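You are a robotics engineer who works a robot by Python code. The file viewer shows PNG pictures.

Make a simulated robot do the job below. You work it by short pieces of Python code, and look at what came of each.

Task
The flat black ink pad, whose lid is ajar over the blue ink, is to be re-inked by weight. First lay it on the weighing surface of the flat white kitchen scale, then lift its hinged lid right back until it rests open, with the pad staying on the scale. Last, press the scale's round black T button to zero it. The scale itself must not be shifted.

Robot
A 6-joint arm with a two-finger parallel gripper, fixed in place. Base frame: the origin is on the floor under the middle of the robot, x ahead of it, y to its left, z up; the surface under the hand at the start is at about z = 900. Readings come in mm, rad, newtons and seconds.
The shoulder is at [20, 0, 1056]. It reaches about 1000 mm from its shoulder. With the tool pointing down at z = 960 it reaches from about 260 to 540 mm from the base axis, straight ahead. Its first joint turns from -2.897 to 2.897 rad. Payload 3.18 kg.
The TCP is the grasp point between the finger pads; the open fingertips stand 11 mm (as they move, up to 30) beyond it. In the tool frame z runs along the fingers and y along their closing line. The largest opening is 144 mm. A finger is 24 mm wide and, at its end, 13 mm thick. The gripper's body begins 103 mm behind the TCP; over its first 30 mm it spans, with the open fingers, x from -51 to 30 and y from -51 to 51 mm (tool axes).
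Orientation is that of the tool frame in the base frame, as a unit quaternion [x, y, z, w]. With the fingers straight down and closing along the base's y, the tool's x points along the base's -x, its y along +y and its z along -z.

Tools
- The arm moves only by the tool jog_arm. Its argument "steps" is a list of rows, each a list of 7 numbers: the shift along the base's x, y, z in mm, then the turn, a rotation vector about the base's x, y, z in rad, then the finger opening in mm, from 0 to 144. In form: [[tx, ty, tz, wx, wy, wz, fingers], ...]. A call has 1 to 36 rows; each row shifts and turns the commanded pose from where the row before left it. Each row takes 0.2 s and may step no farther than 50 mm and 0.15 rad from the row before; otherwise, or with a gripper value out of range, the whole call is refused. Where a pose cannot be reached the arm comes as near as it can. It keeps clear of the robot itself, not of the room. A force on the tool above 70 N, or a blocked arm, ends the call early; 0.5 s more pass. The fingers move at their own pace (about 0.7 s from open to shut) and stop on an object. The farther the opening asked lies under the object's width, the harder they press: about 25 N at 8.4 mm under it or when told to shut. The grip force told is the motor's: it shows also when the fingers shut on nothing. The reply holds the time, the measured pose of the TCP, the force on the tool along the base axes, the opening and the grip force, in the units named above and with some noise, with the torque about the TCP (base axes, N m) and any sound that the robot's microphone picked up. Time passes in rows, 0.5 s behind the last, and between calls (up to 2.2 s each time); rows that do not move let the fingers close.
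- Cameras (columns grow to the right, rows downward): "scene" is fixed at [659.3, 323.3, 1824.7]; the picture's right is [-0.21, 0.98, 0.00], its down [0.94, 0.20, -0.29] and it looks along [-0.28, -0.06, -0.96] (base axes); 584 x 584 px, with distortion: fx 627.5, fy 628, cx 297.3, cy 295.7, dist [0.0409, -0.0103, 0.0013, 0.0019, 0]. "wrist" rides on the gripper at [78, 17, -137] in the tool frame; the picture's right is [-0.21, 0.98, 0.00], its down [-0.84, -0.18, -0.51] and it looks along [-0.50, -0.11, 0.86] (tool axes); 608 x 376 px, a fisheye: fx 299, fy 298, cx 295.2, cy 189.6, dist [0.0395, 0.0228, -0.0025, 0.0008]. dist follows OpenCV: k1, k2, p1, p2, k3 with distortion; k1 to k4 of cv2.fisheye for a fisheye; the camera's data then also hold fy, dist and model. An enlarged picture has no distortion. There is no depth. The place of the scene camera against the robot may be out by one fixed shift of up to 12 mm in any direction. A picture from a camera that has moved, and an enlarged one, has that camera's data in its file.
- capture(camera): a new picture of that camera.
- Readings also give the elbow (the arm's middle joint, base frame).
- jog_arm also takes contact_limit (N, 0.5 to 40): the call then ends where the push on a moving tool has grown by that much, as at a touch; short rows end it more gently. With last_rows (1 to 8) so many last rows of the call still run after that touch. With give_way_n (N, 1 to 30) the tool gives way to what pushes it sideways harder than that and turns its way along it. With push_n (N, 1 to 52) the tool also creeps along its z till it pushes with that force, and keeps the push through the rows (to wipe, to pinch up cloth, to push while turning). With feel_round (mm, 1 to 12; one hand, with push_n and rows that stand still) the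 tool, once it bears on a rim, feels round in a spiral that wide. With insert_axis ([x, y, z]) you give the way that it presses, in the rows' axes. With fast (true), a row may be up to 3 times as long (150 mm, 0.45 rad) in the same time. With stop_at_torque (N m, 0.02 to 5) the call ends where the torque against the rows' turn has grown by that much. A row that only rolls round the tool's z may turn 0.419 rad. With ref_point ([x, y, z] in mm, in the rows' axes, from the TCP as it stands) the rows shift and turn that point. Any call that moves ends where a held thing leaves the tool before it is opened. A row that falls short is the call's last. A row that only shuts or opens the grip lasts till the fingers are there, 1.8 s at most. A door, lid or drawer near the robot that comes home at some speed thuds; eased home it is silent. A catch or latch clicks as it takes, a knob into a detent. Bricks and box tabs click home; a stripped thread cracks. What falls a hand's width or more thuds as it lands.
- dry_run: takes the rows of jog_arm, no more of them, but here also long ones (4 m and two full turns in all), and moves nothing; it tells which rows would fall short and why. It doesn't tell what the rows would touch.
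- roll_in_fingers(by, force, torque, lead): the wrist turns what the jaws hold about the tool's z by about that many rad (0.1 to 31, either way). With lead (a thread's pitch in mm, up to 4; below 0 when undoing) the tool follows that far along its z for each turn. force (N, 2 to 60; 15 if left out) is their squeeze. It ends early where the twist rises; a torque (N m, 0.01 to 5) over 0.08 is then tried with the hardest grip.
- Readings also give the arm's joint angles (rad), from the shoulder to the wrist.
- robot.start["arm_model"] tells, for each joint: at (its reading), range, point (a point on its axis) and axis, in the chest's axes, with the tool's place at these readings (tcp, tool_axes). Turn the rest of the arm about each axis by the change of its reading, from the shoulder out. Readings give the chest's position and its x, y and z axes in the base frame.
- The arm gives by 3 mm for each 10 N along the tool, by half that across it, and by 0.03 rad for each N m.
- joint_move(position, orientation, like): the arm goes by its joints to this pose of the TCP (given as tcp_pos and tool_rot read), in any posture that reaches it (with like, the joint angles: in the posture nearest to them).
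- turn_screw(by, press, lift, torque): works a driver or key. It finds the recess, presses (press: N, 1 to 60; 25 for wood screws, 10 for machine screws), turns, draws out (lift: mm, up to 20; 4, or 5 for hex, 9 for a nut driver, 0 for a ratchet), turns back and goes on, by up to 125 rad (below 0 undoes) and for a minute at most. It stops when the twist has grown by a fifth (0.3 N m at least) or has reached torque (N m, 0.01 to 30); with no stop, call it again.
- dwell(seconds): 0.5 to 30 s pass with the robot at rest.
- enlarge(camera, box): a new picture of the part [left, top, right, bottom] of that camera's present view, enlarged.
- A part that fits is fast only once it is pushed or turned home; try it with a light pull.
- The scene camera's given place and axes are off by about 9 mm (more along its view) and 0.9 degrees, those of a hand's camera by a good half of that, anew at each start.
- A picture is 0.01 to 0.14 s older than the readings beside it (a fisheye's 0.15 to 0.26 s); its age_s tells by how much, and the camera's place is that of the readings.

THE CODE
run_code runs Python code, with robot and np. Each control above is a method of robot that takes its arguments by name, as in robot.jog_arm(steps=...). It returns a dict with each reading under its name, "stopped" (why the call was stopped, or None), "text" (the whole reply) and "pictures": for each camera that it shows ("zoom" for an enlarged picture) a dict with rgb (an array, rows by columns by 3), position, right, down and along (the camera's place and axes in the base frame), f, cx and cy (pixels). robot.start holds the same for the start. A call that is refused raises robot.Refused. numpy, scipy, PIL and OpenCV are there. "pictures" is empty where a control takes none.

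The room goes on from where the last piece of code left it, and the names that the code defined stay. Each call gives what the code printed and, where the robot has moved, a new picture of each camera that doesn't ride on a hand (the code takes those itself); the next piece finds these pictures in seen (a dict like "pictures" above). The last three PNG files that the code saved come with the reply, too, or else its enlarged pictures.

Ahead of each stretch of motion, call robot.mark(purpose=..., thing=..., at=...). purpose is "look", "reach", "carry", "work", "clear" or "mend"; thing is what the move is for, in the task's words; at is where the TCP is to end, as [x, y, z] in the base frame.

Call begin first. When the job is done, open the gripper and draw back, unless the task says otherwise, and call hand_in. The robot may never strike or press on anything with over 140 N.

Request:
begin()

```text
The code runs in /workdir/runs/start0.
time_s: 0.0
tcp_pos: [318.3, -8.6, 956.7]
tool_rot: [-0.001, 1.0, 0.0, 0.0]
contact_force: [0.0, 0.4, -0.5]
moment: [0.0, -0.03, 0.0]
width: 143.6
grip_force: 0.0
joint angles: [0.031, 0.023, 0.0, 2.393, 0.0, 0.726, -0.03]
elbow: [67.5, -0.7, 1451.1]
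chest position: [0.7, 0.6, 1056.8]
chest axes: [[1.0, 0.0, 0.0], [0.0, 1.0, 0.0], [0.0, 0.0, 1.0]]
at 0 s; pictures: scene
```

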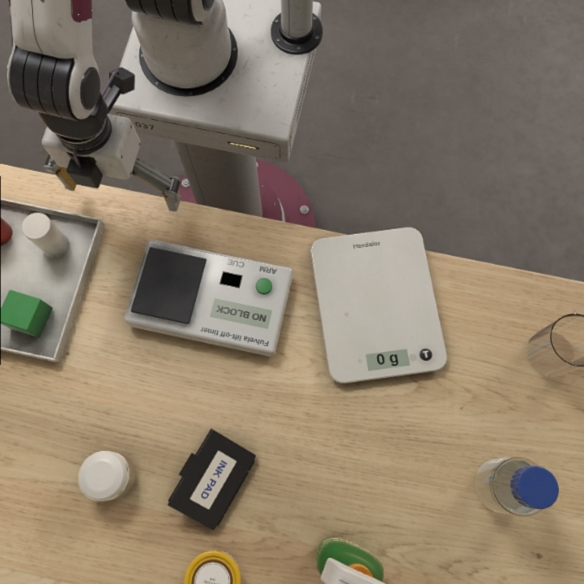

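```python
from PIL import Image
import cv2
print(robot.start.keys())
print(robot.start['arm_model'])
for k,v in robot.start['pictures'].items():
    print(k,{a:b for a,b in v.items() if a!='rgb'})
z1=robot.enlarge(camera='scene',box=[152,420,272,540])
z2=robot.enlarge(camera='scene',box=[285,210,475,400])
w0=robot.capture(camera='wrist')
for n,r in [('z1',z1),('z2',z2),('w0',w0)]:
    for k,v in r['pictures'].items():
        print(k,{a:b for a,b in v.items() if a!='rgb'},v['rgb'].shape)
        Image.fromarray(v['rgb']).save(n+'.png')
```

```text
dict_keys(['stopped', 'text', 'time_s', 'tcp_pos', 'tool_rot', 'contact_force', 'moment', 'width', 'grip_force', 'joint angles', 'elbow', 'chest position', 'chest axes', 'pictures', 'arm_model'])
{'at': [0.03054, 0.02217, 0.0, 2.3932, -0.00017, 0.72606, -0.03037], 'range': [[-2.86234, 2.86234], [-1.46608, 2.05949], [0.0, 0.0], [0.03491, 2.56563], [-2.86234, 2.86234], [-2.00713, 0.95993], [-3.00197, 3.00197]], 'point': [[20.0, 0.0, -168.4], [20.0, 0.0, 0.0], [22.6, -0.1, 118.0], [67.0, -1.4, 392.5], [167.1, -4.5, 337.4], [319.0, -9.1, 166.3], [319.0, -9.1, 96.3]], 'axis': [[0.0, 0.0, -1.0], [0.0305, 0.9995, 0.0], [0.0, 0.0, 0.0], [0.0305, 0.9995, 0.0], [0.6637, -0.0203, -0.7477], [0.0305, 0.9995, -0.0001], [0.0001, -0.0001, -1.0]], 'slides': [False, False, False, False, False, False, False], 'tcp': [319.0, -9.2, -99.7], 'tool_axes': [[-1.0, 0.0, -0.0001], [0.0, 1.0, -0.0001], [0.0001, -0.0001, -1.0]]}
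scene {'position': array([ 659.3,  323.3, 1824.7]), 'right': array([-0.2101,  0.9777,  0.    ]), 'down': array([ 0.9366,  0.2012, -0.287 ]), 'along': array([-0.2806, -0.0603, -0.9579]), 'f': 627.5, 'cx': 297.3, 'cy': 295.7, 'fy': 628.0, 'dist': array([ 0.0409, -0.0103,  0.0013,  0.0019,  0.    ]), 'model': 'radial', 'age_s': 0.091}
wrist {'position': array([ 241.4,    7.9, 1093.5]), 'right': array([2.085e-01, 9.780e-01, 6.000e-04]), 'down': array([ 0.8429, -0.18  ,  0.5071]), 'along': array([ 0.4962, -0.1052, -0.8618]), 'f': 299.0, 'cx': 295.2, 'cy': 189.6, 'fy': 298.0, 'dist': array([ 0.0395,  0.0228, -0.0025,  0.0008]), 'model': 'fisheye', 'age_s': 0.236}
zoom {'position': array([ 659.3,  323.3, 1824.7]), 'right': array([-0.2101,  0.9777,  0.    ]), 'down': array([ 0.9366,  0.2012, -0.287 ]), 'along': array([-0.2806, -0.0603, -0.9579]), 'f': 3063.8, 'cx': 707.5, 'cy': -601.7, 'age_s': 0.091} (584, 584, 3)
zoom {'position': array([ 659.3,  323.3, 1824.7]), 'right': array([-0.2101,  0.9777,  0.    ]), 'down': array([ 0.9366,  0.2012, -0.287 ]), 'along': array([-0.2806, -0.0603, -0.9579]), 'f': 1932.4, 'cx': 38.6, 'cy': 263.5, 'age_s': 0.091} (584, 584, 3)
wrist {'position': array([ 241.4,    7.9, 1093.5]), 'right': array([2.085e-01, 9.780e-01, 6.000e-04]), 'down': array([ 0.8429, -0.18  ,  0.5071]), 'along': array([ 0.4962, -0.1052, -0.8618]), 'f': 299.0, 'cx': 295.2, 'cy': 189.6, 'fy': 298.0, 'dist': array([ 0.0395,  0.0228, -0.0025,  0.0008]), 'model': 'fisheye', 'age_s': 0.236} (376, 608, 3)
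at 0 s; pictures: z1.png, z2.png, w0.png
```

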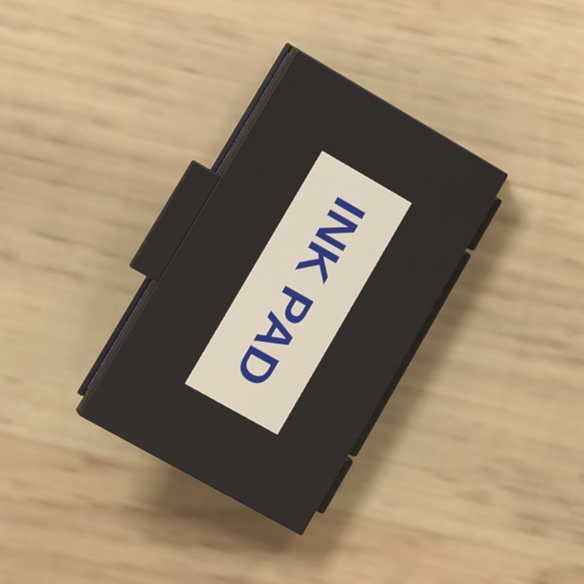

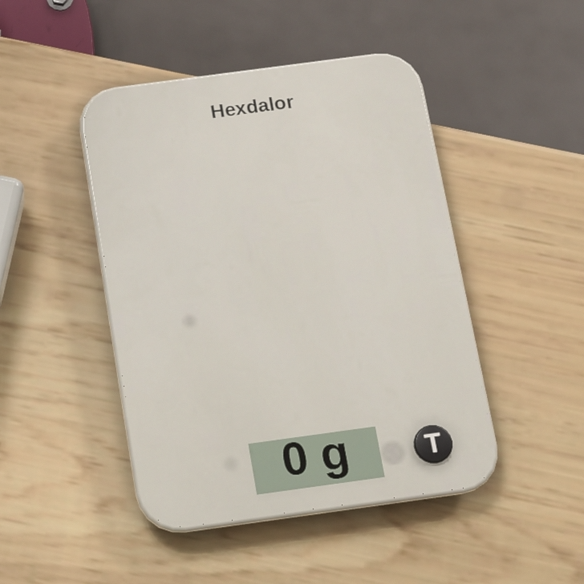

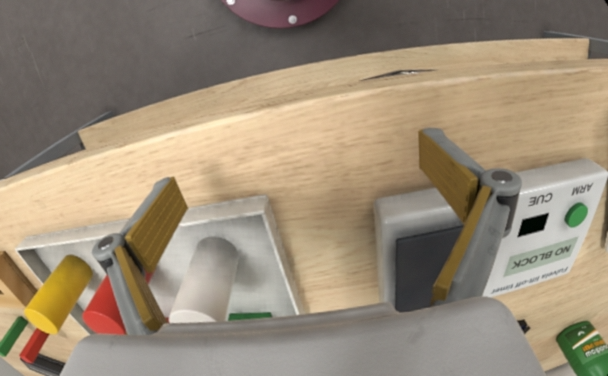

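```python
from scipy.spatial.transform import Rotation as Rot
np.set_printoptions(precision=3,suppress=True)
def ray(p,u,v):
    f=p['f'];fy=p.get('fy',f)
    K=np.array([[f,0,p['cx']],[0,fy,p['cy']],[0,0,1.]])
    pt=np.array([[[u,v]]],float)
    if p.get('model')=='fisheye':
        x,y=cv2.fisheye.undistortPoints(pt,K,np.array(p['dist'],float))[0,0]
    elif 'dist' in p:
        x,y=cv2.undistortPoints(pt,K,np.array(p['dist'],float))[0,0]
    else: x,y=(u-p['cx'])/f,(v-p['cy'])/fy
    d=np.array(p['along'])+x*np.array(p['right'])+y*np.array(p['down'])
    return np.array(p['position'],float),d/np.linalg.norm(d)
def atz(p,u,v,z):
    o,d=ray(p,u,v);return o+d*(z-o[2])/d[2]
def proj(p,P):
    P=np.atleast_2d(np.array(P,float))-p['position']
    c=np.stack([P@p['right'],P@p['down'],P@p['along']],1)
    f=p['f'];fy=p.get('fy',f)
    K=np.array([[f,0,p['cx']],[0,fy,p['cy']],[0,0,1.]])
    if p.get('model')=='fisheye':
        return cv2.fisheye.projectPoints(c[None],np.zeros(3),np.zeros(3),K,np.array(p['dist'],float))[0].reshape(-1,2)
    return cv2.projectPoints(c,np.zeros(3),np.zeros(3),K,np.array(p.get('dist',np.zeros(5)),float))[0].reshape(-1,2)
Z1=z1['pictures']['zoom'];Z2=z2['pictures']['zoom'];S0=robot.start['pictures']['scene'];W0=w0['pictures']['wrist']
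for n,(u,v) in dict(a=(292,45),b=(508,175),c=(302,534),d=(77,411),t1=(193,160),t2=(130,267),t3=(217,175),t4=(154,279),h1=(502,200),h2=(323,514),ba=(287,43),bd=(78,392)).items():
    print(n,atz(Z1,u,v,918),atz(Z1,u,v,900))
for n,(u,v) in dict(a=(77,92),b=(414,49),c=(505,482),d=(143,535),T=(433,443),disp1=(249,444),disp2=(375,427),disp3=(384,477),disp4=(257,493)).items():
    print(n,atz(Z2,u,v,920))
zz=[]
for i,b in enumerate([[30,110,200,230],[160,445,220,505],[195,425,260,490]]):
    r=robot.enlarge(camera='scene',box=b);zz.append(r['pictures']['zoom'])
    im=r['pictures']['zoom']['rgb']
    if i: im=(255*(im/255.)**0.5).astype(np.uint8)
    Image.fromarray(im).save(f'a{i}.png')
```

```text
a [610.86  189.386 918.   ] [609.898 186.728 900.   ]
b [633.363 259.117 918.   ] [632.848 257.843 900.   ]
c [739.713 225.226 918.   ] [741.31  223.279 900.   ]
d [721.498 155.358 918.   ] [722.733 152.024 900.   ]
t1 [648.317 169.61  918.   ] [648.099 166.559 900.   ]
t2 [680.729 159.683 918.   ] [681.155 156.435 900.   ]
t3 [650.918 177.424 918.   ] [650.752 174.528 900.   ]
t4 [682.469 167.221 918.   ] [682.929 164.123 900.   ]
h1 [640.491 259.023 918.   ] [640.118 257.747 900.   ]
h2 [733.408 229.652 918.   ] [734.879 227.793 900.   ]
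ba [610.612 187.824 918.   ] [609.645 185.134 900.   ]
bd [716.533 154.272 918.   ] [717.669 150.916 900.   ]
a [302.343 266.319 920.   ]
b [243.724 428.128 920.   ]
c [453.388 504.565 920.   ]
d [513.964 342.142 920.   ]
T [442.001 468.426 920.   ]
disp1 [460.859 382.969 920.   ]
disp2 [440.14  440.212 920.   ]
disp3 [463.045 448.257 920.   ]
disp4 [483.181 390.875 920.   ]
at 0 s; pictures: a0.png, a1.png, a2.png
```

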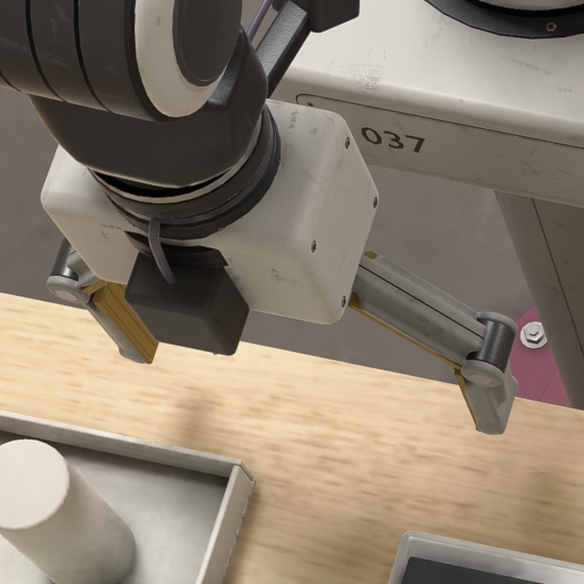

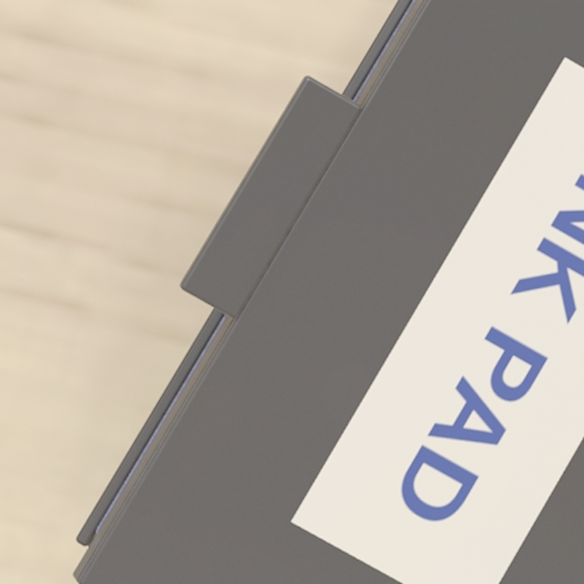

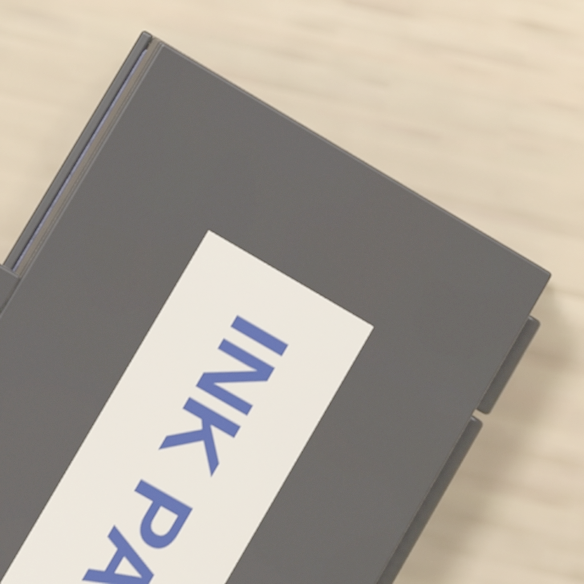

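```python
from scipy.optimize import least_squares
AM=robot.start['arm_model'];CH=np.array([0,0,1056.])
q0=np.array(AM['at']);rng=np.array(AM['range']);idx=[0,1,3,4,5,6]
def fk(q,allp=False):
    R=np.eye(3);t=np.zeros(3);pts=[]
    for i in idx:
        a=np.array(AM['axis'][i]);a=a/np.linalg.norm(a);p=np.array(AM['point'][i])
        pts.append(R@p+t+CH)
        Ri=Rot.from_rotvec(a*(q[i]-q0[i])).as_matrix()
        t=t+R@(p-Ri@p);R=R@Ri
    P=R@np.array(AM['tcp'])+t+CH;T=R@np.array(AM['tool_axes']).T
    return (P,T,pts) if allp else (P,T)
def ik(P,T,qs=None,lim=True):
    qs=q0.copy() if qs is None else np.array(qs,float)
    def res(x):
        q=np.zeros(7);q[idx]=x;p,t=fk(q)
        return np.r_[(p-P),200*Rot.from_matrix(t@T.T).as_rotvec()]
    b=(rng[idx,0],rng[idx,1]) if lim else (-np.inf,np.inf)
    x0=np.clip(qs[idx],rng[idx,0]+1e-4,rng[idx,1]-1e-4) if lim else qs[idx]
    s=least_squares(res,x0,bounds=b);q=np.zeros(7);q[idx]=s.x
    return q,np.linalg.norm(s.fun)
def toolR(az,lean,roll=0):
    # tool z leans by `lean` deg toward azimuth az; roll 0: camera on the under side
    T0=np.array([[-1,0,0],[0,1,0],[0,0,-1.]])
    return Rot.from_euler('z',az,degrees=True).as_matrix()@Rot.from_euler('y',-lean,degrees=True).as_matrix()@T0@Rot.from_euler('z',roll,degrees=True).as_matrix()
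for lean in (20,25,28,30,33,35,40,45):
    for z in (925,1000):
        q,e=ik(np.array([672,200,z]),toolR(72.3,lean),lim=False);print(lean,z,q,round(e,2))
for az in (20,45,72,110):
  for lean in (0,30,40,55,70):
    q,e=ik(np.array([360,380,950]),toolR(az,lean),lim=False);print('scale',az,lean,q,round(e,2))
for lean in (0,5,10,15,20):
    q,e=ik(np.array([438,464,950]),toolR(48,lean),lim=False);print('T',lean,q,round(e,2))
```

```text
20 925 [-0.18   0.833  0.     1.206  0.375  0.968 -1.276] 0.0
20 1000 [-0.18   0.77   0.     1.097  0.341  1.128 -1.207] 0.0
25 925 [-0.149  0.815  0.     1.268  0.497  0.918 -1.391] 0.0
25 1000 [-0.149  0.746  0.     1.171  0.448  1.067 -1.3  ] 0.0
28 925 [-0.131  0.808  0.     1.303  0.576  0.895 -1.466] 0.0
28 1000 [-0.131  0.734  0.     1.211  0.516  1.036 -1.362] 0.0
30 925 [-0.119  0.805  0.     1.324  0.629  0.883 -1.519] 0.0
30 1000 [-0.119  0.728  0.     1.237  0.563  1.019 -1.405] 0.0
33 925 [-0.102  0.802  0.     1.354  0.712  0.87  -1.599] 0.0
33 1000 [-0.102  0.721  0.     1.273  0.637  0.997 -1.473] 0.0
35 925 [-0.09   0.801  0.     1.373  0.767  0.865 -1.654] 0.0
35 1000 [-0.09   0.717  0.     1.296  0.687  0.986 -1.52 ] 0.0
40 925 [-0.062  0.803  0.     1.416  0.906  0.865 -1.792] 0.0
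40 1000 [-0.062  0.713  0.     1.349  0.814  0.968 -1.642] 0.0
45 925 [-0.035  0.812  0.     1.453  1.04   0.882 -1.927] 0.0
45 1000 [-0.035  0.714  0.     1.396  0.942  0.967 -1.765] 0.0
scale 20 0 [-0.841  0.485  0.     1.726 -0.     0.931  0.492] 0.0
scale 20 30 [-1.     0.312  0.     2.153 -0.916  0.392  1.461] 0.0
scale 20 40 [-1.062  0.312  0.     2.271  1.557 -0.434 -0.97 ] 0.0
scale 20 55 [-1.154  0.386  0.     2.409  1.05  -0.749 -0.368] 0.0
scale 20 70 [-1.228  0.55   0.     2.483  0.913 -1.154 -0.091] 0.0
scale 45 0 [-0.841  0.484  0.     1.726 -0.     0.931  0.056] 0.0
scale 45 30 [-0.861  0.272  0.     2.218 -0.283  0.135  0.346] 0.0
scale 45 40 [-0.869  0.26   0.     2.359  0.3   -0.182 -0.232] 0.0
scale 45 55 [-0.882  0.33   0.     2.535  0.126 -0.685 -0.042] 0.0
scale 45 70 [-0.894  0.521  0.     2.64   0.108 -1.241  0.002] 0.0
scale 72 0 [-0.841  0.484  0.     1.727 -0.     0.93  -0.416] 0.0
scale 72 30 [-0.704  0.3    0.     2.172  0.911  0.339 -1.373] 0.0
scale 72 40 [-0.648  0.297  0.     2.296  1.708  0.38  -2.208] 0.0
scale 72 55 [-0.565  0.37   0.     2.443 -0.903 -0.729  0.314] 0.0
scale 72 70 [-0.496  0.54   0.     2.526 -0.781 -1.168  0.057] 0.0
scale 110 0 [-0.841  0.484  0.     1.727 -0.     0.93  -1.079] 0.0
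scale 110 30 [-0.584  0.437  0.     1.939  0.755  0.789 -1.886] 0.0
scale 110 40 [-0.503  0.468  0.     1.987  0.998  0.857 -2.164] 0.0
scale 110 55 [-0.4    0.559  0.     2.032  1.258  1.035 -2.488] 0.0
scale 110 70 [-0.329  0.692  0.     2.041  1.409  1.26  -2.711] 0.0
T 0 [-0.838  0.765  0.     1.211 -0.     1.166 -0.   ] 0.0
T 5 [-0.838  0.702  0.     1.334 -0.     1.019 -0.   ] 0.0
T 10 [-0.838  0.647  0.     1.447 -0.     0.873 -0.   ] 0.0
T 15 [-0.838  0.598  0.     1.553  0.     0.728 -0.   ] 0.0
T 20 [-0.838  0.557  0.     1.652  0.     0.583 -0.   ] 0.0
at 0 s; pictures: none, as the robot has not moved
```

```python
for i,b in enumerate([[60,430,160,530],[0,190,310,380],[150,420,420,584]]):
    r=robot.enlarge(camera='scene',box=b);zz.append(r['pictures']['zoom'])
    Image.fromarray(r['pictures']['zoom']['rgb']).save(f'a{i}.png')
for z in (900,940,960,980): print(z,'jar',atz(S0,103,476,z),'cyl',atz(S0,37,225,z),'bottle',atz(S0,535,487,z),'tape',atz(S0,212,578,z))
print(proj(S0,[[318.3,-8.6+72,945.7],[318.3,-8.6-72,945.7]]))
print(proj(zz[0],[[318.3+12,-8.6+72,945.7],[318.3-12,-8.6+72,945.7],[318.3+12,-8.6+85,945.7],[318.3+12,-8.6-72,945.7],[318.3-12,-8.6-72,945.7]]))
print(proj(W0,[[318.3+12,-8.6+72,945.7],[318.3-12,-8.6+72,945.7],[318.3-12,-8.6+85,945.7],[318.3+12,-8.6-72,945.7],[318.3-12,-8.6-72,945.7]]))
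```

```text
900 jar [704.722  52.863 900.   ] cyl [ 360.679 -162.835  900.   ] bottle [590.83  647.503 900.   ] tape [799.656 235.712 900.   ]
940 jar [702.757  64.561 940.   ] cyl [ 373.597 -141.806  940.   ] bottle [593.792 633.479 940.   ] tape [793.584 239.501 940.   ]
960 jar [701.774  70.41  960.   ] cyl [ 380.055 -131.292  960.   ] bottle [595.273 626.467 960.   ] tape [790.549 241.395 960.   ]
980 jar [700.792  76.259 980.   ] cyl [ 386.514 -120.777  980.   ] bottle [596.753 619.455 980.   ] tape [787.513 243.29  980.   ]
[[177.139 217.008]
 [ 85.835 198.596]]
[[497.232 477.837]
 [511.637 428.612]
 [525.928 483.611]
 [182.505 414.52 ]
 [198.977 366.179]]
[[419.701 172.529]
 [419.009 134.509]
 [440.427 130.982]
 [187.106 214.774]
 [172.186 182.364]]
at 0 s; pictures: a0.png, a1.png, a2.png
```

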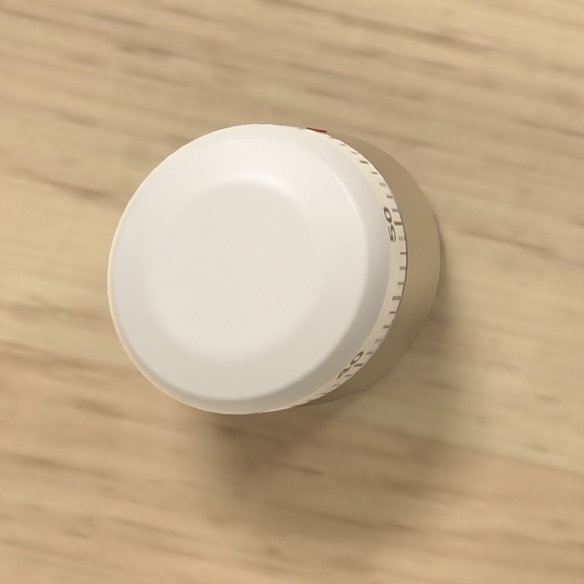

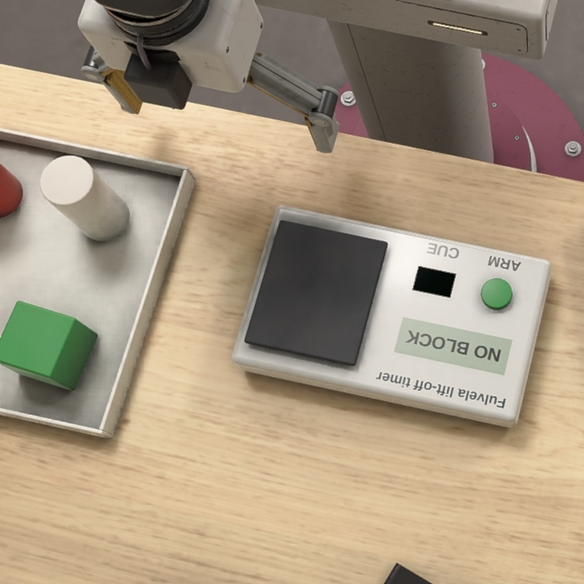

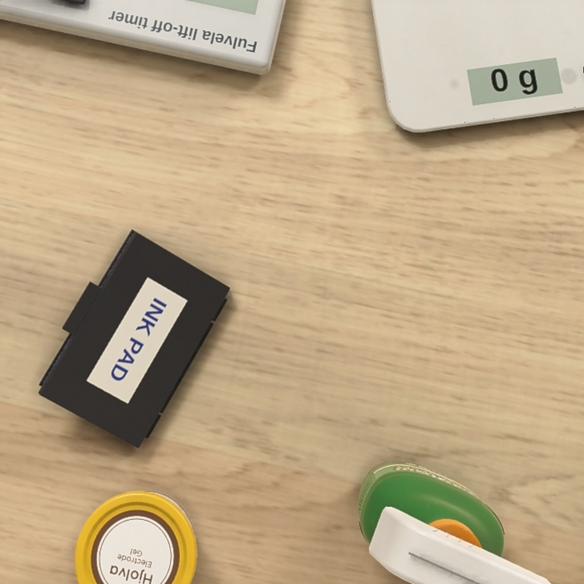

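```python
az=72.3;U=np.array([np.cos(np.radians(az)),np.sin(np.radians(az)),0]);V=np.array([-U[1],U[0],0])
C=np.array([690,220,0.])
for lean in (33,38,43):
    print('lean',lean)
    for z in (925,950,975,1000,1025):
        print(z,[round(ik(C+U*u+[0,0,z],toolR(az,lean),lim=False)[0][5],3) for u in (-10,-40,-70,-100,-130)])
r=robot.enlarge(camera='wrist',box=[400,110,540,250]);wz1=r['pictures']['zoom'];Image.fromarray(wz1['rgb']).save('a0.png');print({a:b for a,b in wz1.items() if a!='rgb'},wz1['rgb'].shape)
r=robot.enlarge(camera='wrist',box=[80,160,220,300]);wz2=r['pictures']['zoom'];Image.fromarray(wz2['rgb']).save('a1.png');print({a:b for a,b in wz2.items() if a!='rgb'})
r=robot.enlarge(camera='scene',box=[130,150,200,220]);sz1=r['pictures']['zoom'];Image.fromarray(sz1['rgb']).save('a2.png')
```

```text
lean 33
925 [np.float64(0.895), np.float64(0.895), np.float64(0.9), np.float64(0.909), np.float64(0.921)]
950 [np.float64(0.935), np.float64(0.935), np.float64(0.94), np.float64(0.949), np.float64(0.961)]
975 [np.float64(0.977), np.float64(0.977), np.float64(0.982), np.float64(0.991), np.float64(1.004)]
1000 [np.float64(1.023), np.float64(1.022), np.float64(1.027), np.float64(1.036), np.float64(1.048)]
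1025 [np.float64(1.072), np.float64(1.07), np.float64(1.074), np.float64(1.083), np.float64(1.096)]
lean 38
925 [np.float64(0.881), np.float64(0.89), np.float64(0.902), np.float64(0.918), np.float64(0.936)]
950 [np.float64(0.915), np.float64(0.924), np.float64(0.936), np.float64(0.952), np.float64(0.971)]
975 [np.float64(0.953), np.float64(0.961), np.float64(0.973), np.float64(0.989), np.float64(1.008)]
1000 [np.float64(0.993), np.float64(1.001), np.float64(1.013), np.float64(1.029), np.float64(1.048)]
1025 [np.float64(1.036), np.float64(1.043), np.float64(1.055), np.float64(1.071), np.float64(1.09)]
lean 43
925 [np.float64(0.885), np.float64(0.901), np.float64(0.919), np.float64(0.94), np.float64(0.963)]
950 [np.float64(0.913), np.float64(0.929), np.float64(0.948), np.float64(0.969), np.float64(0.993)]
975 [np.float64(0.945), np.float64(0.96), np.float64(0.979), np.float64(1.001), np.float64(1.025)]
1000 [np.float64(0.979), np.float64(0.994), np.float64(1.013), np.float64(1.035), np.float64(1.06)]
1025 [np.float64(1.015), np.float64(1.03), np.float64(1.049), np.float64(1.072), np.float64(1.097)]
{'position': array([ 241.4,    7.9, 1093.5]), 'right': array([0.208, 0.978, 0.001]), 'down': array([ 0.843, -0.18 ,  0.507]), 'along': array([ 0.496, -0.105, -0.862]), 'f': 899.5, 'cx': -327.3, 'cy': 341.8, 'age_s': 0.236} (608, 608, 3)
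{'position': array([ 241.4,    7.9, 1093.5]), 'right': array([0.208, 0.978, 0.001]), 'down': array([ 0.843, -0.18 ,  0.507]), 'along': array([ 0.496, -0.105, -0.862]), 'f': 965.1, 'cx': 855.8, 'cy': 140.2, 'age_s': 0.236}
at 0 s; pictures: a0.png, a1.png, a2.png
```

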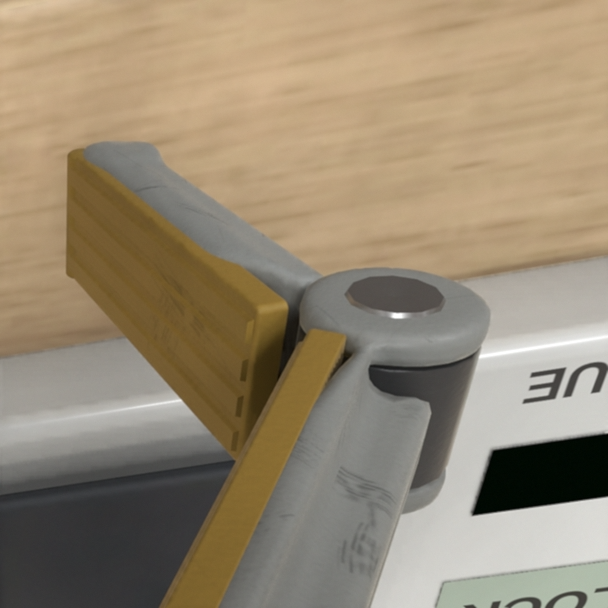

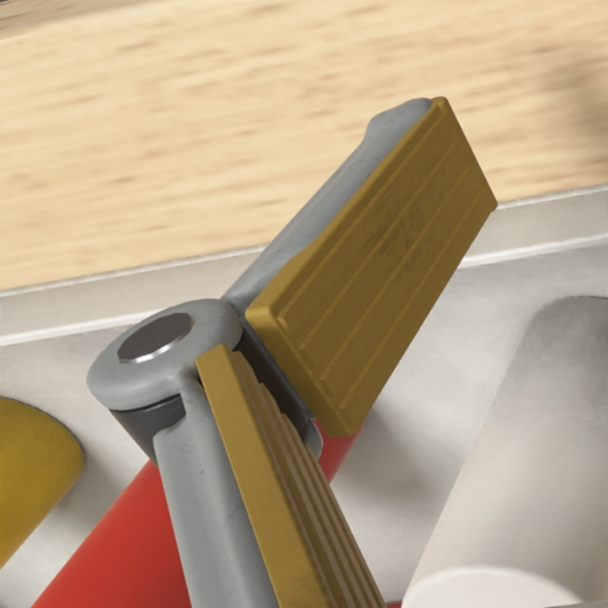

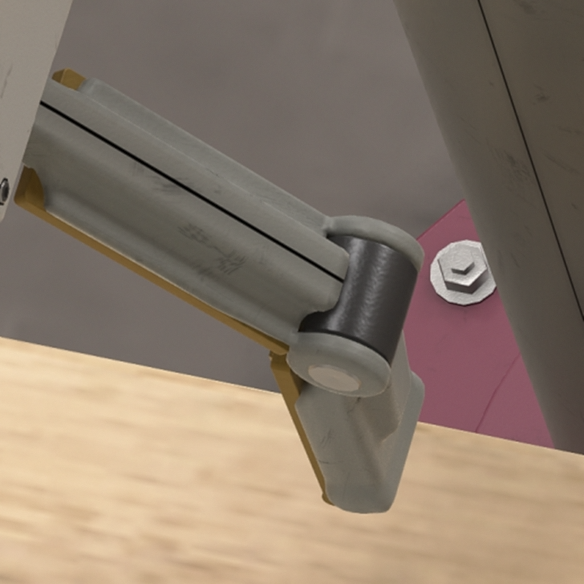

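```python
from scipy.spatial.transform import Slerp, RotationSpline
from scipy.interpolate import PchipInterpolator
st=dict(P=np.array(robot.start['tcp_pos'],float),R=Rot.from_quat(robot.start['tool_rot']).as_matrix(),w=144.,q=np.array(robot.start['joint angles']))
def plan(wps,v=35,om=0.11,ease=True):
    Ps=np.array([st['P']]+[w[0] for w in wps],float);Rs=Rot.from_matrix([st['R']]+[w[1] for w in wps]);Ws=[st['w']]+[w[2] for w in wps]
    d=[max(np.linalg.norm(Ps[i+1]-Ps[i])/v,(Rs[i+1]*Rs[i].inv()).magnitude()/om,1e-3) for i in range(len(wps))]
    s=np.r_[0,np.cumsum(d)];n=int(np.ceil(s[-1]))+(2 if ease else 0)
    wt=np.ones(n)
    if ease and n>=4: wt[[0,-1]]=.3;wt[[1,-2]]=.7
    t=np.clip(np.cumsum(wt)/wt.sum()*s[-1],0,s[-1])
    P=PchipInterpolator(s,Ps)(t);R=Slerp(s,Rs)(t).as_matrix();W=np.interp(t,s,Ws)
    return list(zip(P,R,W))
def rows(path):
    out=[];p=st['P'];r=st['R']
    for P,R,W in path:
        out.append([float(x) for x in np.r_[P-p,Rot.from_matrix(R@r.T).as_rotvec(),W]]);p=P;r=R
    return out
def check(path,verbose=True):
    q=st['q']
    for P,R,W in path:
        q,e=ik(P,R,q)
        if verbose: print(P.round(1),q,round(e,1))
    print(robot.dry_run(steps=rows(path))['text'])
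def go(path,**kw):
    r=robot.jog_arm(steps=rows(path),**kw);print(r['text'])
    Rm=Rot.from_quat(r['tool_rot']).as_matrix()
    if r['stopped']: st.update(P=np.array(r['tcp_pos'],float),R=Rm,w=path[-1][2])
    else:
        st.update(P=np.array(path[-1][0],float),R=path[-1][1],w=path[-1][2])
        print('err',np.array(r['tcp_pos'])-st['P'],Rot.from_matrix(Rm@st['R'].T).as_rotvec())
    st['q']=np.array(r['joint angles']);st['last']=r
    return r
def gam(im,g=0.6): return (255*(im/255.)**g).astype(np.uint8)
def snap(cam,name,box=None,g=1):
    r=robot.capture(camera=cam) if box is None else robot.enlarge(camera=cam,box=[int(b) for b in box])
    p=list(r['pictures'].values())[0];Image.fromarray(gam(p['rgb'],g)).save(name+'.png');return p
Rg=toolR(72.3,35)
Ra=Rot.from_rotvec(-U*np.radians(5)).as_matrix()@toolR(66,30)
sl=Slerp([0,1],Rot.from_matrix([st['R'],Ra]))
path=plan([([365,20,1025],sl(0.25).as_matrix(),144),([610,140,1020],Ra,144)])
check(path)
```

```text
[322.2  -6.  965.6] [ 0.025  0.003  0.     2.38   0.009  0.746 -0.063] 0.0
[331.8   0.2 987.1] [ 0.018 -0.032  0.     2.34   0.031  0.792 -0.137] 0.0
[ 347.3    9.7 1013.6] [ 0.009 -0.062  0.     2.281  0.064  0.841 -0.242] 0.0
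[ 365.   20. 1025.] [ 0.    -0.057  0.     2.242  0.102  0.838 -0.352] 0.0
[ 384.8   31.1 1025. ] [-0.008 -0.027  0.     2.217  0.149  0.801 -0.472] 0.0
[ 406.4   42.6 1024.9] [-0.014  0.009  0.     2.186  0.203  0.768 -0.601] 0.0
[ 429.8   54.7 1024.8] [-0.019  0.052  0.     2.146  0.264  0.741 -0.736] 0.0
[ 455.    67.4 1024.6] [-0.024  0.102  0.     2.098  0.331  0.722 -0.876] 0.0
[ 482.1   80.7 1024.1] [-0.028  0.159  0.     2.038  0.399  0.713 -1.019] 0.0
[ 511.2   94.5 1023.5] [-0.032  0.224  0.     1.967  0.467  0.715 -1.159] 0.0
[ 542.1  109.  1022.6] [-0.037  0.295  0.     1.881  0.53   0.729 -1.293] 0.0
[ 575.1  124.2 1021.5] [-0.042  0.375  0.     1.778  0.585  0.756 -1.416] 0.0
[ 599.3  135.2 1020.5] [-0.046  0.436  0.     1.695  0.617  0.783 -1.493] 0.0
[ 610.  140. 1020.] [-0.048  0.463  0.     1.655  0.628  0.797 -1.524] 0.0
every row is in reach
at 0 s; pictures: scene
```

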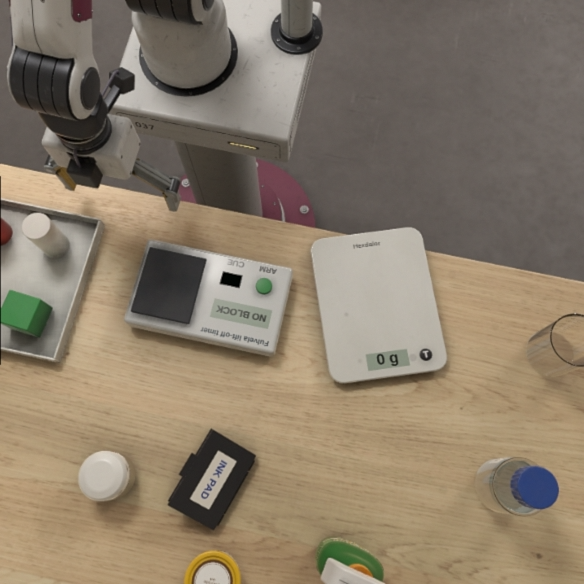

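```python
robot.mark(purpose='reach',thing='black ink pad',at=[610,140,1020])
r1=go(path)
W1=snap('wrist','a0')
print(proj(W1,[[690,220,920]]))
u,v=proj(W1,[[690,220,920]])[0]
W1z=snap('wrist','a1',[u-100,max(0,v-70),u+100,v+70],0.6)
```

```text
time_s: 3.5
tcp_pos: [611.4, 142.1, 1020.5]
tool_rot: [-0.533, 0.803, 0.109, 0.244]
contact_force: [-0.4, 0.9, -0.9]
moment: [0.0, 0.01, 0.04]
width: 143.6
grip_force: 0.0
joint angles: [-0.047, 0.466, 0.0, 1.649, 0.627, 0.799, -1.518]
elbow: [229.5, 8.7, 1386.6]
joints allow a turn about the tool's z of: [4.538, -1.396]
chest position: [0.7, 0.6, 1056.8]
chest axes: [[1.0, 0.0, 0.0], [0.0, 1.0, 0.0], [0.0, 0.0, 1.0]]
err [1.4 2.1 0.5] [ 0.002  0.001 -0.003]
[[273.14  153.582]]
at 3 s; pictures: scene, a0.png, a1.png
```

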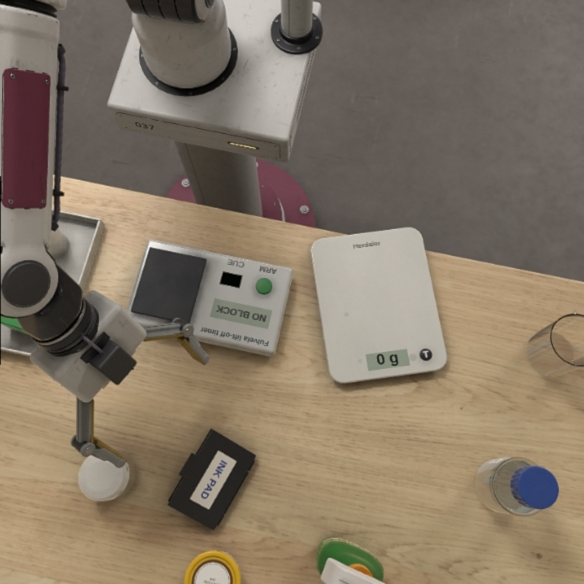

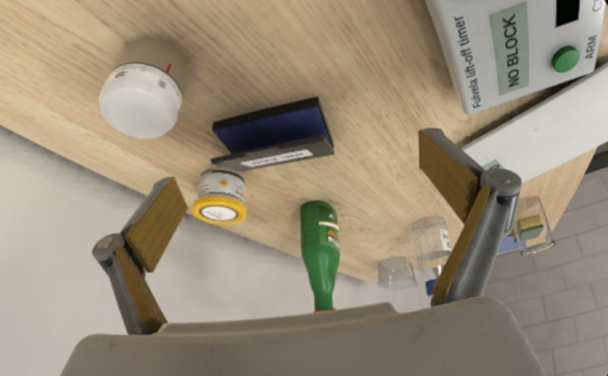

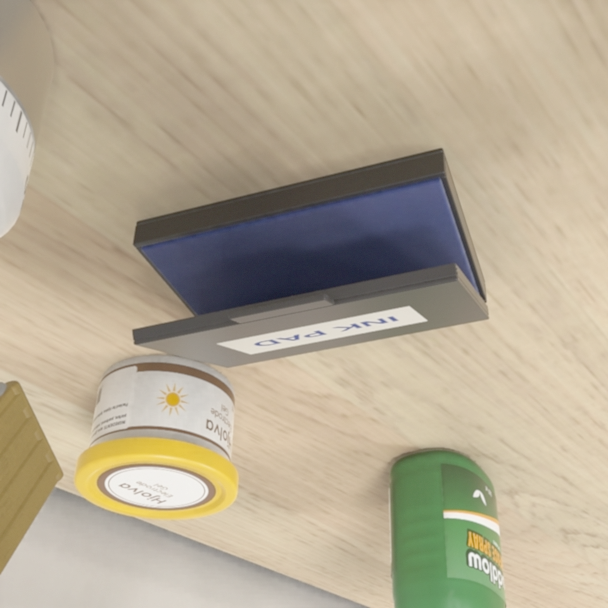

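```python
W1t=snap('wrist','a0',[440,0,608,130])
S1t=snap('scene','a1',[195,250,295,350])
im=cv2.resize(W0['rgb'][180:300,480:608],None,fx=6,fy=6,interpolation=cv2.INTER_CUBIC);Image.fromarray(im).save('a2.png')
print({a:b for a,b in W1z.items() if a!='rgb'})
```

```text
{'position': array([ 535.1,   26.9, 1096.9]), 'right': array([-0.824,  0.566,  0.023]), 'down': array([0.288, 0.383, 0.878]), 'along': array([ 0.488,  0.73 , -0.479]), 'f': 841.1, 'cx': 375.6, 'cy': 418.6, 'age_s': 0.239}
at 3 s; pictures: a0.png, a1.png, a2.png
```

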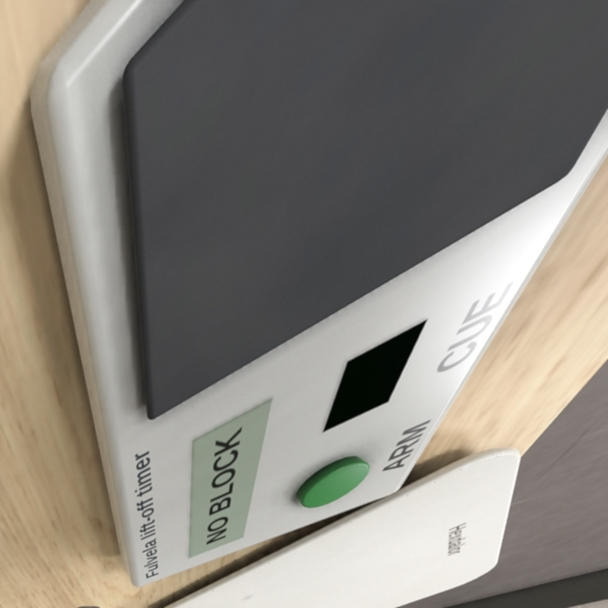

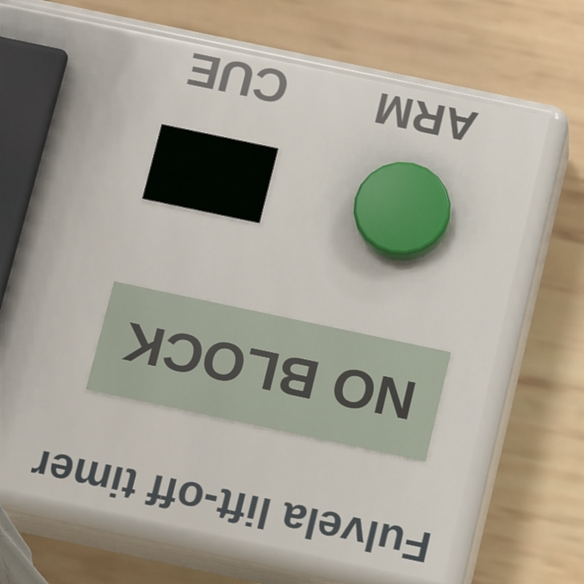

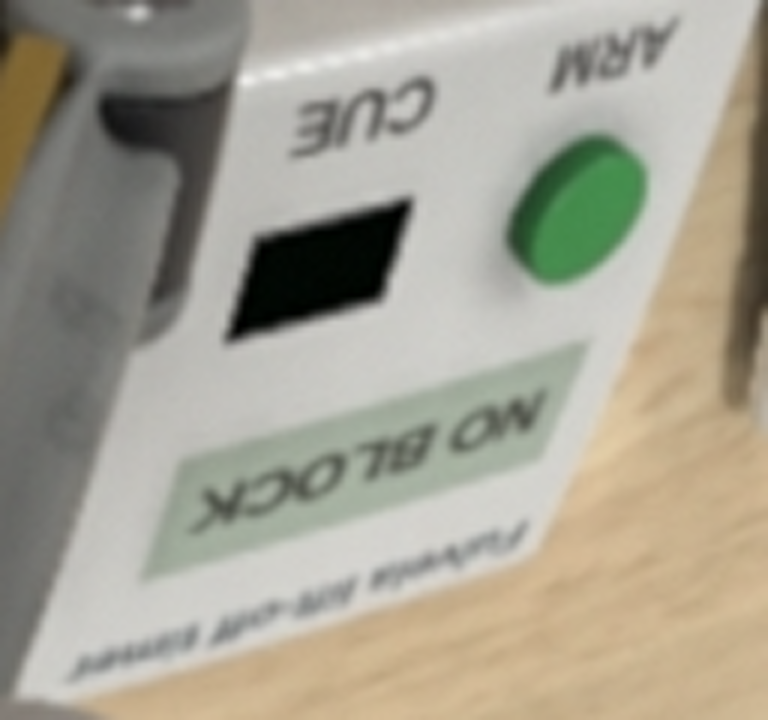

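```python
S1f=snap('scene','a0',[155,305,225,375])
S1g=snap('scene','a1',[62,415,132,485])
W1p=snap('wrist','a2',[205,80,340,185],0.6)
rr=robot.capture(camera='wrist');print(rr['text'])
```

```text
taken
at 3 s; pictures: a0.png, a1.png, a2.png
```

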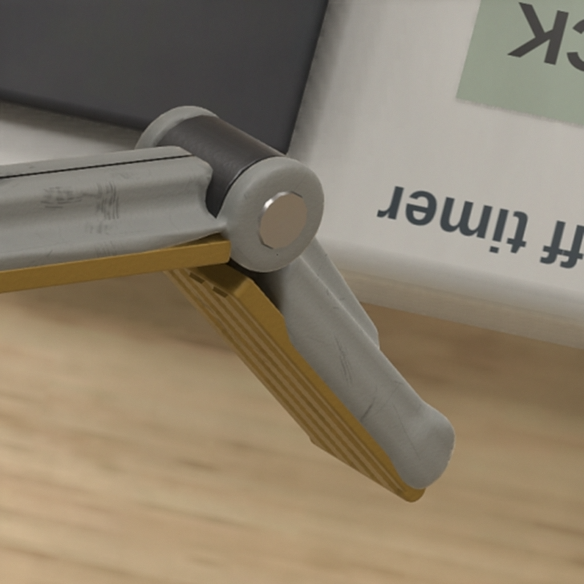

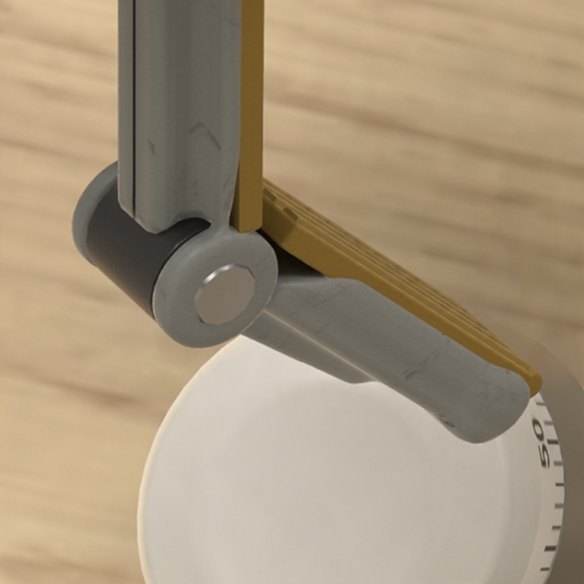

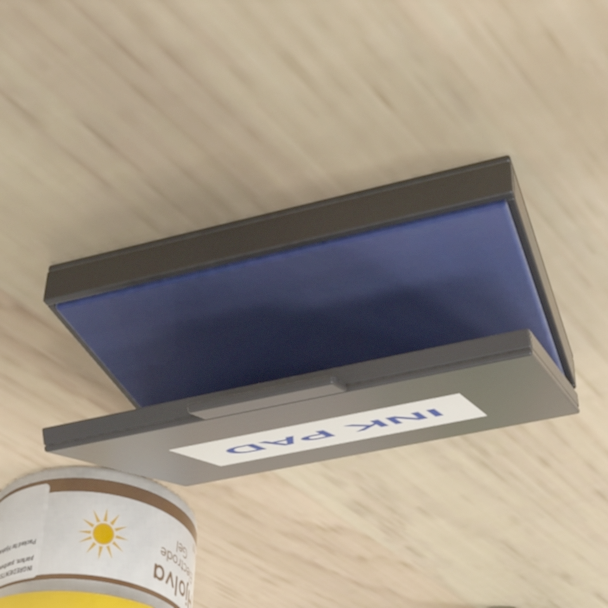

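```python
def pose(r): return np.array(r['tcp_pos'],float),Rot.from_quat(r['tool_rot']).as_matrix()
POSE={0:pose(robot.start),1:pose(r1)}
PAR={};PRI={}
def par(n,v,s=None):
    PAR[n]=np.atleast_1d(np.array(v,float)).copy()
    if s is not None: PRI[n]=(PAR[n].copy(),np.array(s,float))
par('sr',[0,0,0],0.011);par('st',[0,0,0],[7,7,10]);par('wr',[0,0,0],0.007);par('wt',[0,0,0],[3,3,4])
def camc(p,kind,X=None,k=None):
    X=PAR if X is None else X
    A=np.stack([p['right'],p['down'],p['along']],1);A=Rot.from_matrix(A).as_matrix()
    q=dict(p);q['position']=np.array(p['position'])+A@X[kind+'t']
    B=A@Rot.from_rotvec(X[kind+'r']).as_matrix()
    if k is not None and f'e{k}' in X:
        q['position']=q['position']+X[f'e{k}'][:3];B=Rot.from_rotvec(X[f'e{k}'][3:]).as_matrix()@B
    q['right'],q['down'],q['along']=B.T;return q
OBS=[]
def ob(p,kind,uv,fn,sig=1.5,k=None):
    o,d=ray(p,*uv);A=np.stack([p['right'],p['down'],p['along']],1)
    OBS.append(dict(p={a:b for a,b in p.items() if a!='rgb'},kind=kind,dc=np.linalg.solve(A,d),fn=fn,s=sig/p['f'],uv=uv,k=k,key=(kind,tuple(p['position']),k)))
def solve(show=True):
    names=list(PAR);sz=np.cumsum([0]+[len(PAR[n]) for n in names])
    un=lambda x:{n:x[sz[i]:sz[i+1]] for i,n in enumerate(names)}
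    def res(x):
        X=un(x);out=[];cc={}
        for o in OBS:
            if o['key'] not in cc:
                c=camc(o['p'],o['kind'],X,o['k']);cc[o['key']]=(c['position'],np.stack([c['right'],c['down'],c['along']]))
            pos,B=cc[o['key']];d=B@(o['fn'](X)-pos)
            out.append((d[:2]/d[2]-o['dc'][:2]/o['dc'][2])/o['s'])
        for n,(m,s) in PRI.items(): out.append((X[n]-m)/s)
        return np.concatenate(out)
    s=least_squares(res,np.concatenate([PAR[n] for n in names]),x_scale='jac',loss='soft_l1',f_scale=2)
    PAR.update(un(s.x));sd=un(np.sqrt(np.abs(np.diag(np.linalg.pinv(s.jac.T@s.jac)))))
    e=s.fun[:2*len(OBS)].reshape(-1,2)
    print('rms',np.sqrt((e**2).mean()),[(OBS[i]['uv'],e[i].round(1)) for i in range(len(OBS)) if np.abs(e[i]).max()>2.5])
    for n in names:
        if show is True or n in show: print(n,PAR[n],'+-',sd[n])
for k in (0,1): par(f'e{k}',np.zeros(6),[.5,.5,.5,.002,.002,.002])
par('pin',[16,82,-40],10);par('tip',[12,72,11],[1,1,1])
def tf(k,n,sx,sy): return lambda X:POSE[k][0]+POSE[k][1]@(X[n]*[sx,sy,1])
ob(wz1,'w',(395,296),tf(0,'pin',1,1),3);ob(wz2,'w',(155,337),tf(0,'pin',1,-1),3)
ob(sz1,'s',(334,378),tf(0,'pin',-1,1),4);ob(zz[0],'s',(64,294),tf(0,'pin',-1,-1),3)
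ob(S1f,'s',(283,220),tf(1,'pin',-1,1),4);ob(S1g,'s',(224,295),tf(1,'pin',-1,-1),4)
for p,kd,k,uv,sx,sy in [(wz1,'w',0,(68,151),1,1),(wz1,'w',0,(67,275),-1,1),(wz2,'w',0,(446,96),1,-1),(wz2,'w',0,(498,205),-1,-1),(S1f,'s',1,(414,503),-1,1),(S1f,'s',1,(310,440),1,1),(S1g,'s',1,(543,377),-1,-1),(sz1,'s',0,(324,502),-1,1)]:
    ob(p,kd,uv,tf(k,'tip',sx,sy),4 if kd=='w' else 6)
s_=[(162,124),(278,148),(260,223),(143,198),(114,281),(451,352),(427,461),(86,389)]
a_=[(256,237),(415,197),(382,299),(224,343),(181,461),(592,340),(540,460),(138,584)]
b_=[(427,320),(389,400),(323,431),(347,362),(272,398),(243,537),(188,559),(192,440)]
par('zt',930)
for i in range(8):
    par(f'L{i}',atz(S1t,*s_[i],930)[:2]);fn=lambda X,i=i:np.r_[X[f'L{i}'],X['zt']]
    ob(S1t,'s',s_[i],fn,1.5);ob(W0,'w',(480+(a_[i][0]+.5)/6-.5,180+(a_[i][1]+.5)/6-.5),fn,0.7,0);ob(W1t,'w',b_[i],fn,1.5,1)
# pad: u toward hinge, v = z x u. dims: length, depth, base height, lid thickness
par('dim',[112,75,12,6]);par('pad0',[690,220,900,np.radians(72.3),np.radians(25)]);par('hb',[0,0],3);par('lab',[36,24,51]);par('tab',[17,9,1])
def padpt(X,key,u,v,z):
    x,y,z0,a,_=X[key];return np.array([x+u*np.cos(a)-v*np.sin(a),y+u*np.sin(a)+v*np.cos(a),z0+z])
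def lidpt(X,key,s,v,t):
    L,D,H,T=X['dim'];th=X[key][4];hu,hz=X['hb'];s=s+hu;t=t-hz
    return padpt(X,key,D/2+hu-s*np.cos(th)+t*np.sin(th),v,H+hz+s*np.sin(th)+t*np.cos(th))
B=lambda key,su,sv,top:(lambda X:padpt(X,key,su*X['dim'][1]/2,sv*X['dim'][0]/2,top*X['dim'][2]))
Ld=lambda key,fr,sv,top:(lambda X:lidpt(X,key,fr*X['dim'][1],sv*X['dim'][0]/2,top*X['dim'][3]))
Lb=lambda key,fr,sv:(lambda X:lidpt(X,key,X['lab'][1+fr],sv*X['lab'][0],X['dim'][3]+.2))
Tb=lambda key,sv:(lambda X:lidpt(X,key,X['dim'][1]+X['tab'][1],sv*X['tab'][0],X['dim'][3]-X['tab'][2]))
K='pad0'
for uv,fn,sg in [((510,155),B(K,-1,1,0),2),((513,191),B(K,-1,1,1),2),((50,265),B(K,-1,-1,0),2),((44,302),B(K,-1,-1,1),2),((576,387),B(K,1,1,1),3),((529,328),Ld(K,1,1,0),2),((532,351),Ld(K,1,1,1),2),((43,429),Ld(K,1,-1,0),2),((45,451),Ld(K,1,-1,1),2),((580,411),Ld(K,0,1,1),2),((186,486),Ld(K,0,-1,1),4),((460,393),Lb(K,1,1),1.5),((487,415),Lb(K,0,1),1.5),((220,466),Lb(K,0,-1),1.5),((169,450),Lb(K,1,-1),2),((334,382),Tb(K,1),4),((188,412),Tb(K,-1),4)]:
    ob(W1p,'w',uv,fn,sg,1)
for uv,fn,sg in [((287,43),B(K,-1,1,1),2),((78,392),B(K,-1,-1,1),2),((297,49),Ld(K,1,1,1),3),((508,175),Ld(K,0,1,1),2),((302,535),Ld(K,0,-1,1),2),((80,415),Ld(K,1,-1,1),3),((322,151),Lb(K,1,1),1.5),((412,203),Lb(K,0,1),1.5),((278,434),Lb(K,0,-1),1.5),((185,383),Lb(K,1,-1),1.5),((194,160),Tb(K,1),2),((131,267),Tb(K,-1),2)]:
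    ob(Z1,'s',uv,fn,sg)
solve()
```

```text
rms 0.36230395134671045 []
sr [-0.018  0.003 -0.004] +- [0.004 0.004 0.002]
st [ 5.061  1.733 14.479] +- [3.426 3.707 2.264]
wr [-0.002 -0.005 -0.007] +- [0.004 0.003 0.002]
wt [ 0.667  2.502 -3.902] +- [0.567 0.81  0.904]
e0 [-0.092 -0.124 -0.166 -0.001  0.     0.001] +- [0.475 0.462 0.488 0.002 0.002 0.002]
e1 [-0.426  0.054  0.336  0.001  0.002 -0.   ] +- [0.481 0.452 0.478 0.002 0.002 0.002]
pin [ 13.111  87.493 -49.566] +- [0.551 0.439 1.171]
tip [12.267 72.923 11.249] +- [0.333 0.357 0.955]
zt [932.694] +- [1.256]
L0 [401.74 164.03] +- [0.551 0.607]
L1 [401.625 193.569] +- [0.567 0.659]
L2 [421.512 193.859] +- [0.551 0.666]
L3 [421.68  164.042] +- [0.532 0.609]
L4 [444.246 162.303] +- [0.518 0.617]
L5 [444.02  248.064] +- [0.582 0.785]
L6 [472.114 248.398] +- [0.57 0.8 ]
L7 [472.386 162.185] +- [0.512 0.636]
dim [110.624  72.328  10.76    5.215] +- [0.496 0.632 0.577 0.391]
pad0 [686.429 217.833 897.056   1.266   0.425] +- [0.815 0.968 1.545 0.003 0.008]
hb [2.866 0.417] +- [1.644 1.237]
lab [35.369 20.85  51.272] +- [0.196 0.503 0.556]
tab [16.127  9.049  0.048] +- [0.324 0.627 0.706]
at 3 s; pictures: none, as the robot has not moved
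```

```python
def intool(p,kind,uv,k,x):
    o,d=ray(camc(p,kind),*uv);P,R=POSE[k];o=R.T@(o-P);d=R.T@d;return o+d*(x-o[0])/d[0]
for p,a,b in [(S1g,(263,2),(262,228)),(S1f,(2,291),(229,262))]:
    A_=intool(p,'s',a,1,-12);B_=intool(p,'s',b,1,-12);print(A_,B_,np.degrees(np.arctan2(B_[1]-A_[1],B_[2]-A_[2])))
az=np.degrees(PAR['pad0'][3]);U=np.array([np.cos(np.radians(az)),np.sin(np.radians(az)),0]);V=np.array([-U[1],U[0],0])
C=np.r_[PAR['pad0'][:2],0];Rg=toolR(az,34)
Ppre=C-30*U+[0,0,963]
sl=Slerp([0,1],Rot.from_matrix([st['R'],Rg]))
path=plan([(C-58*U+10*V+[0,0,988],sl(0.55).as_matrix(),138),(Ppre,Rg,132)],v=22)
check(path)
Sc=camc(S0,'s')
print('timer',atz(Sc,103,476,955),'gel',atz(Sc,212,578,945))
```

```text
[-12.    -54.501 -77.619] [-12.    -77.922 -50.872] -41.20617273538927
[-12.     51.423 -81.186] [-12.     77.462 -51.306] 41.06970911685337
[ 615.8  141.7 1017.4] [-0.047  0.483  0.     1.631  0.631  0.807 -1.527] 0.0
[ 628.6  146.5 1010.9] [-0.048  0.529  0.     1.576  0.638  0.831 -1.532] 0.0
[ 644.7  154.8 1000.6] [-0.053  0.592  0.     1.501  0.647  0.861 -1.539] 0.0
[658.1 164.3 989.3] [-0.059  0.65   0.     1.434  0.658  0.888 -1.545] 0.0
[669.  175.7 976.9] [-0.066  0.71   0.     1.367  0.674  0.921 -1.557] 0.0
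[675.2 185.  967.3] [-0.074  0.752  0.     1.322  0.687  0.941 -1.565] 0.0
[677.4 189.2 963. ] [-0.077  0.769  0.     1.304  0.692  0.95  -1.569] 0.0
every row is in reach
timer [712.782  84.566 955.   ] gel [802.079 252.648 945.   ]
at 3 s; pictures: scene
```

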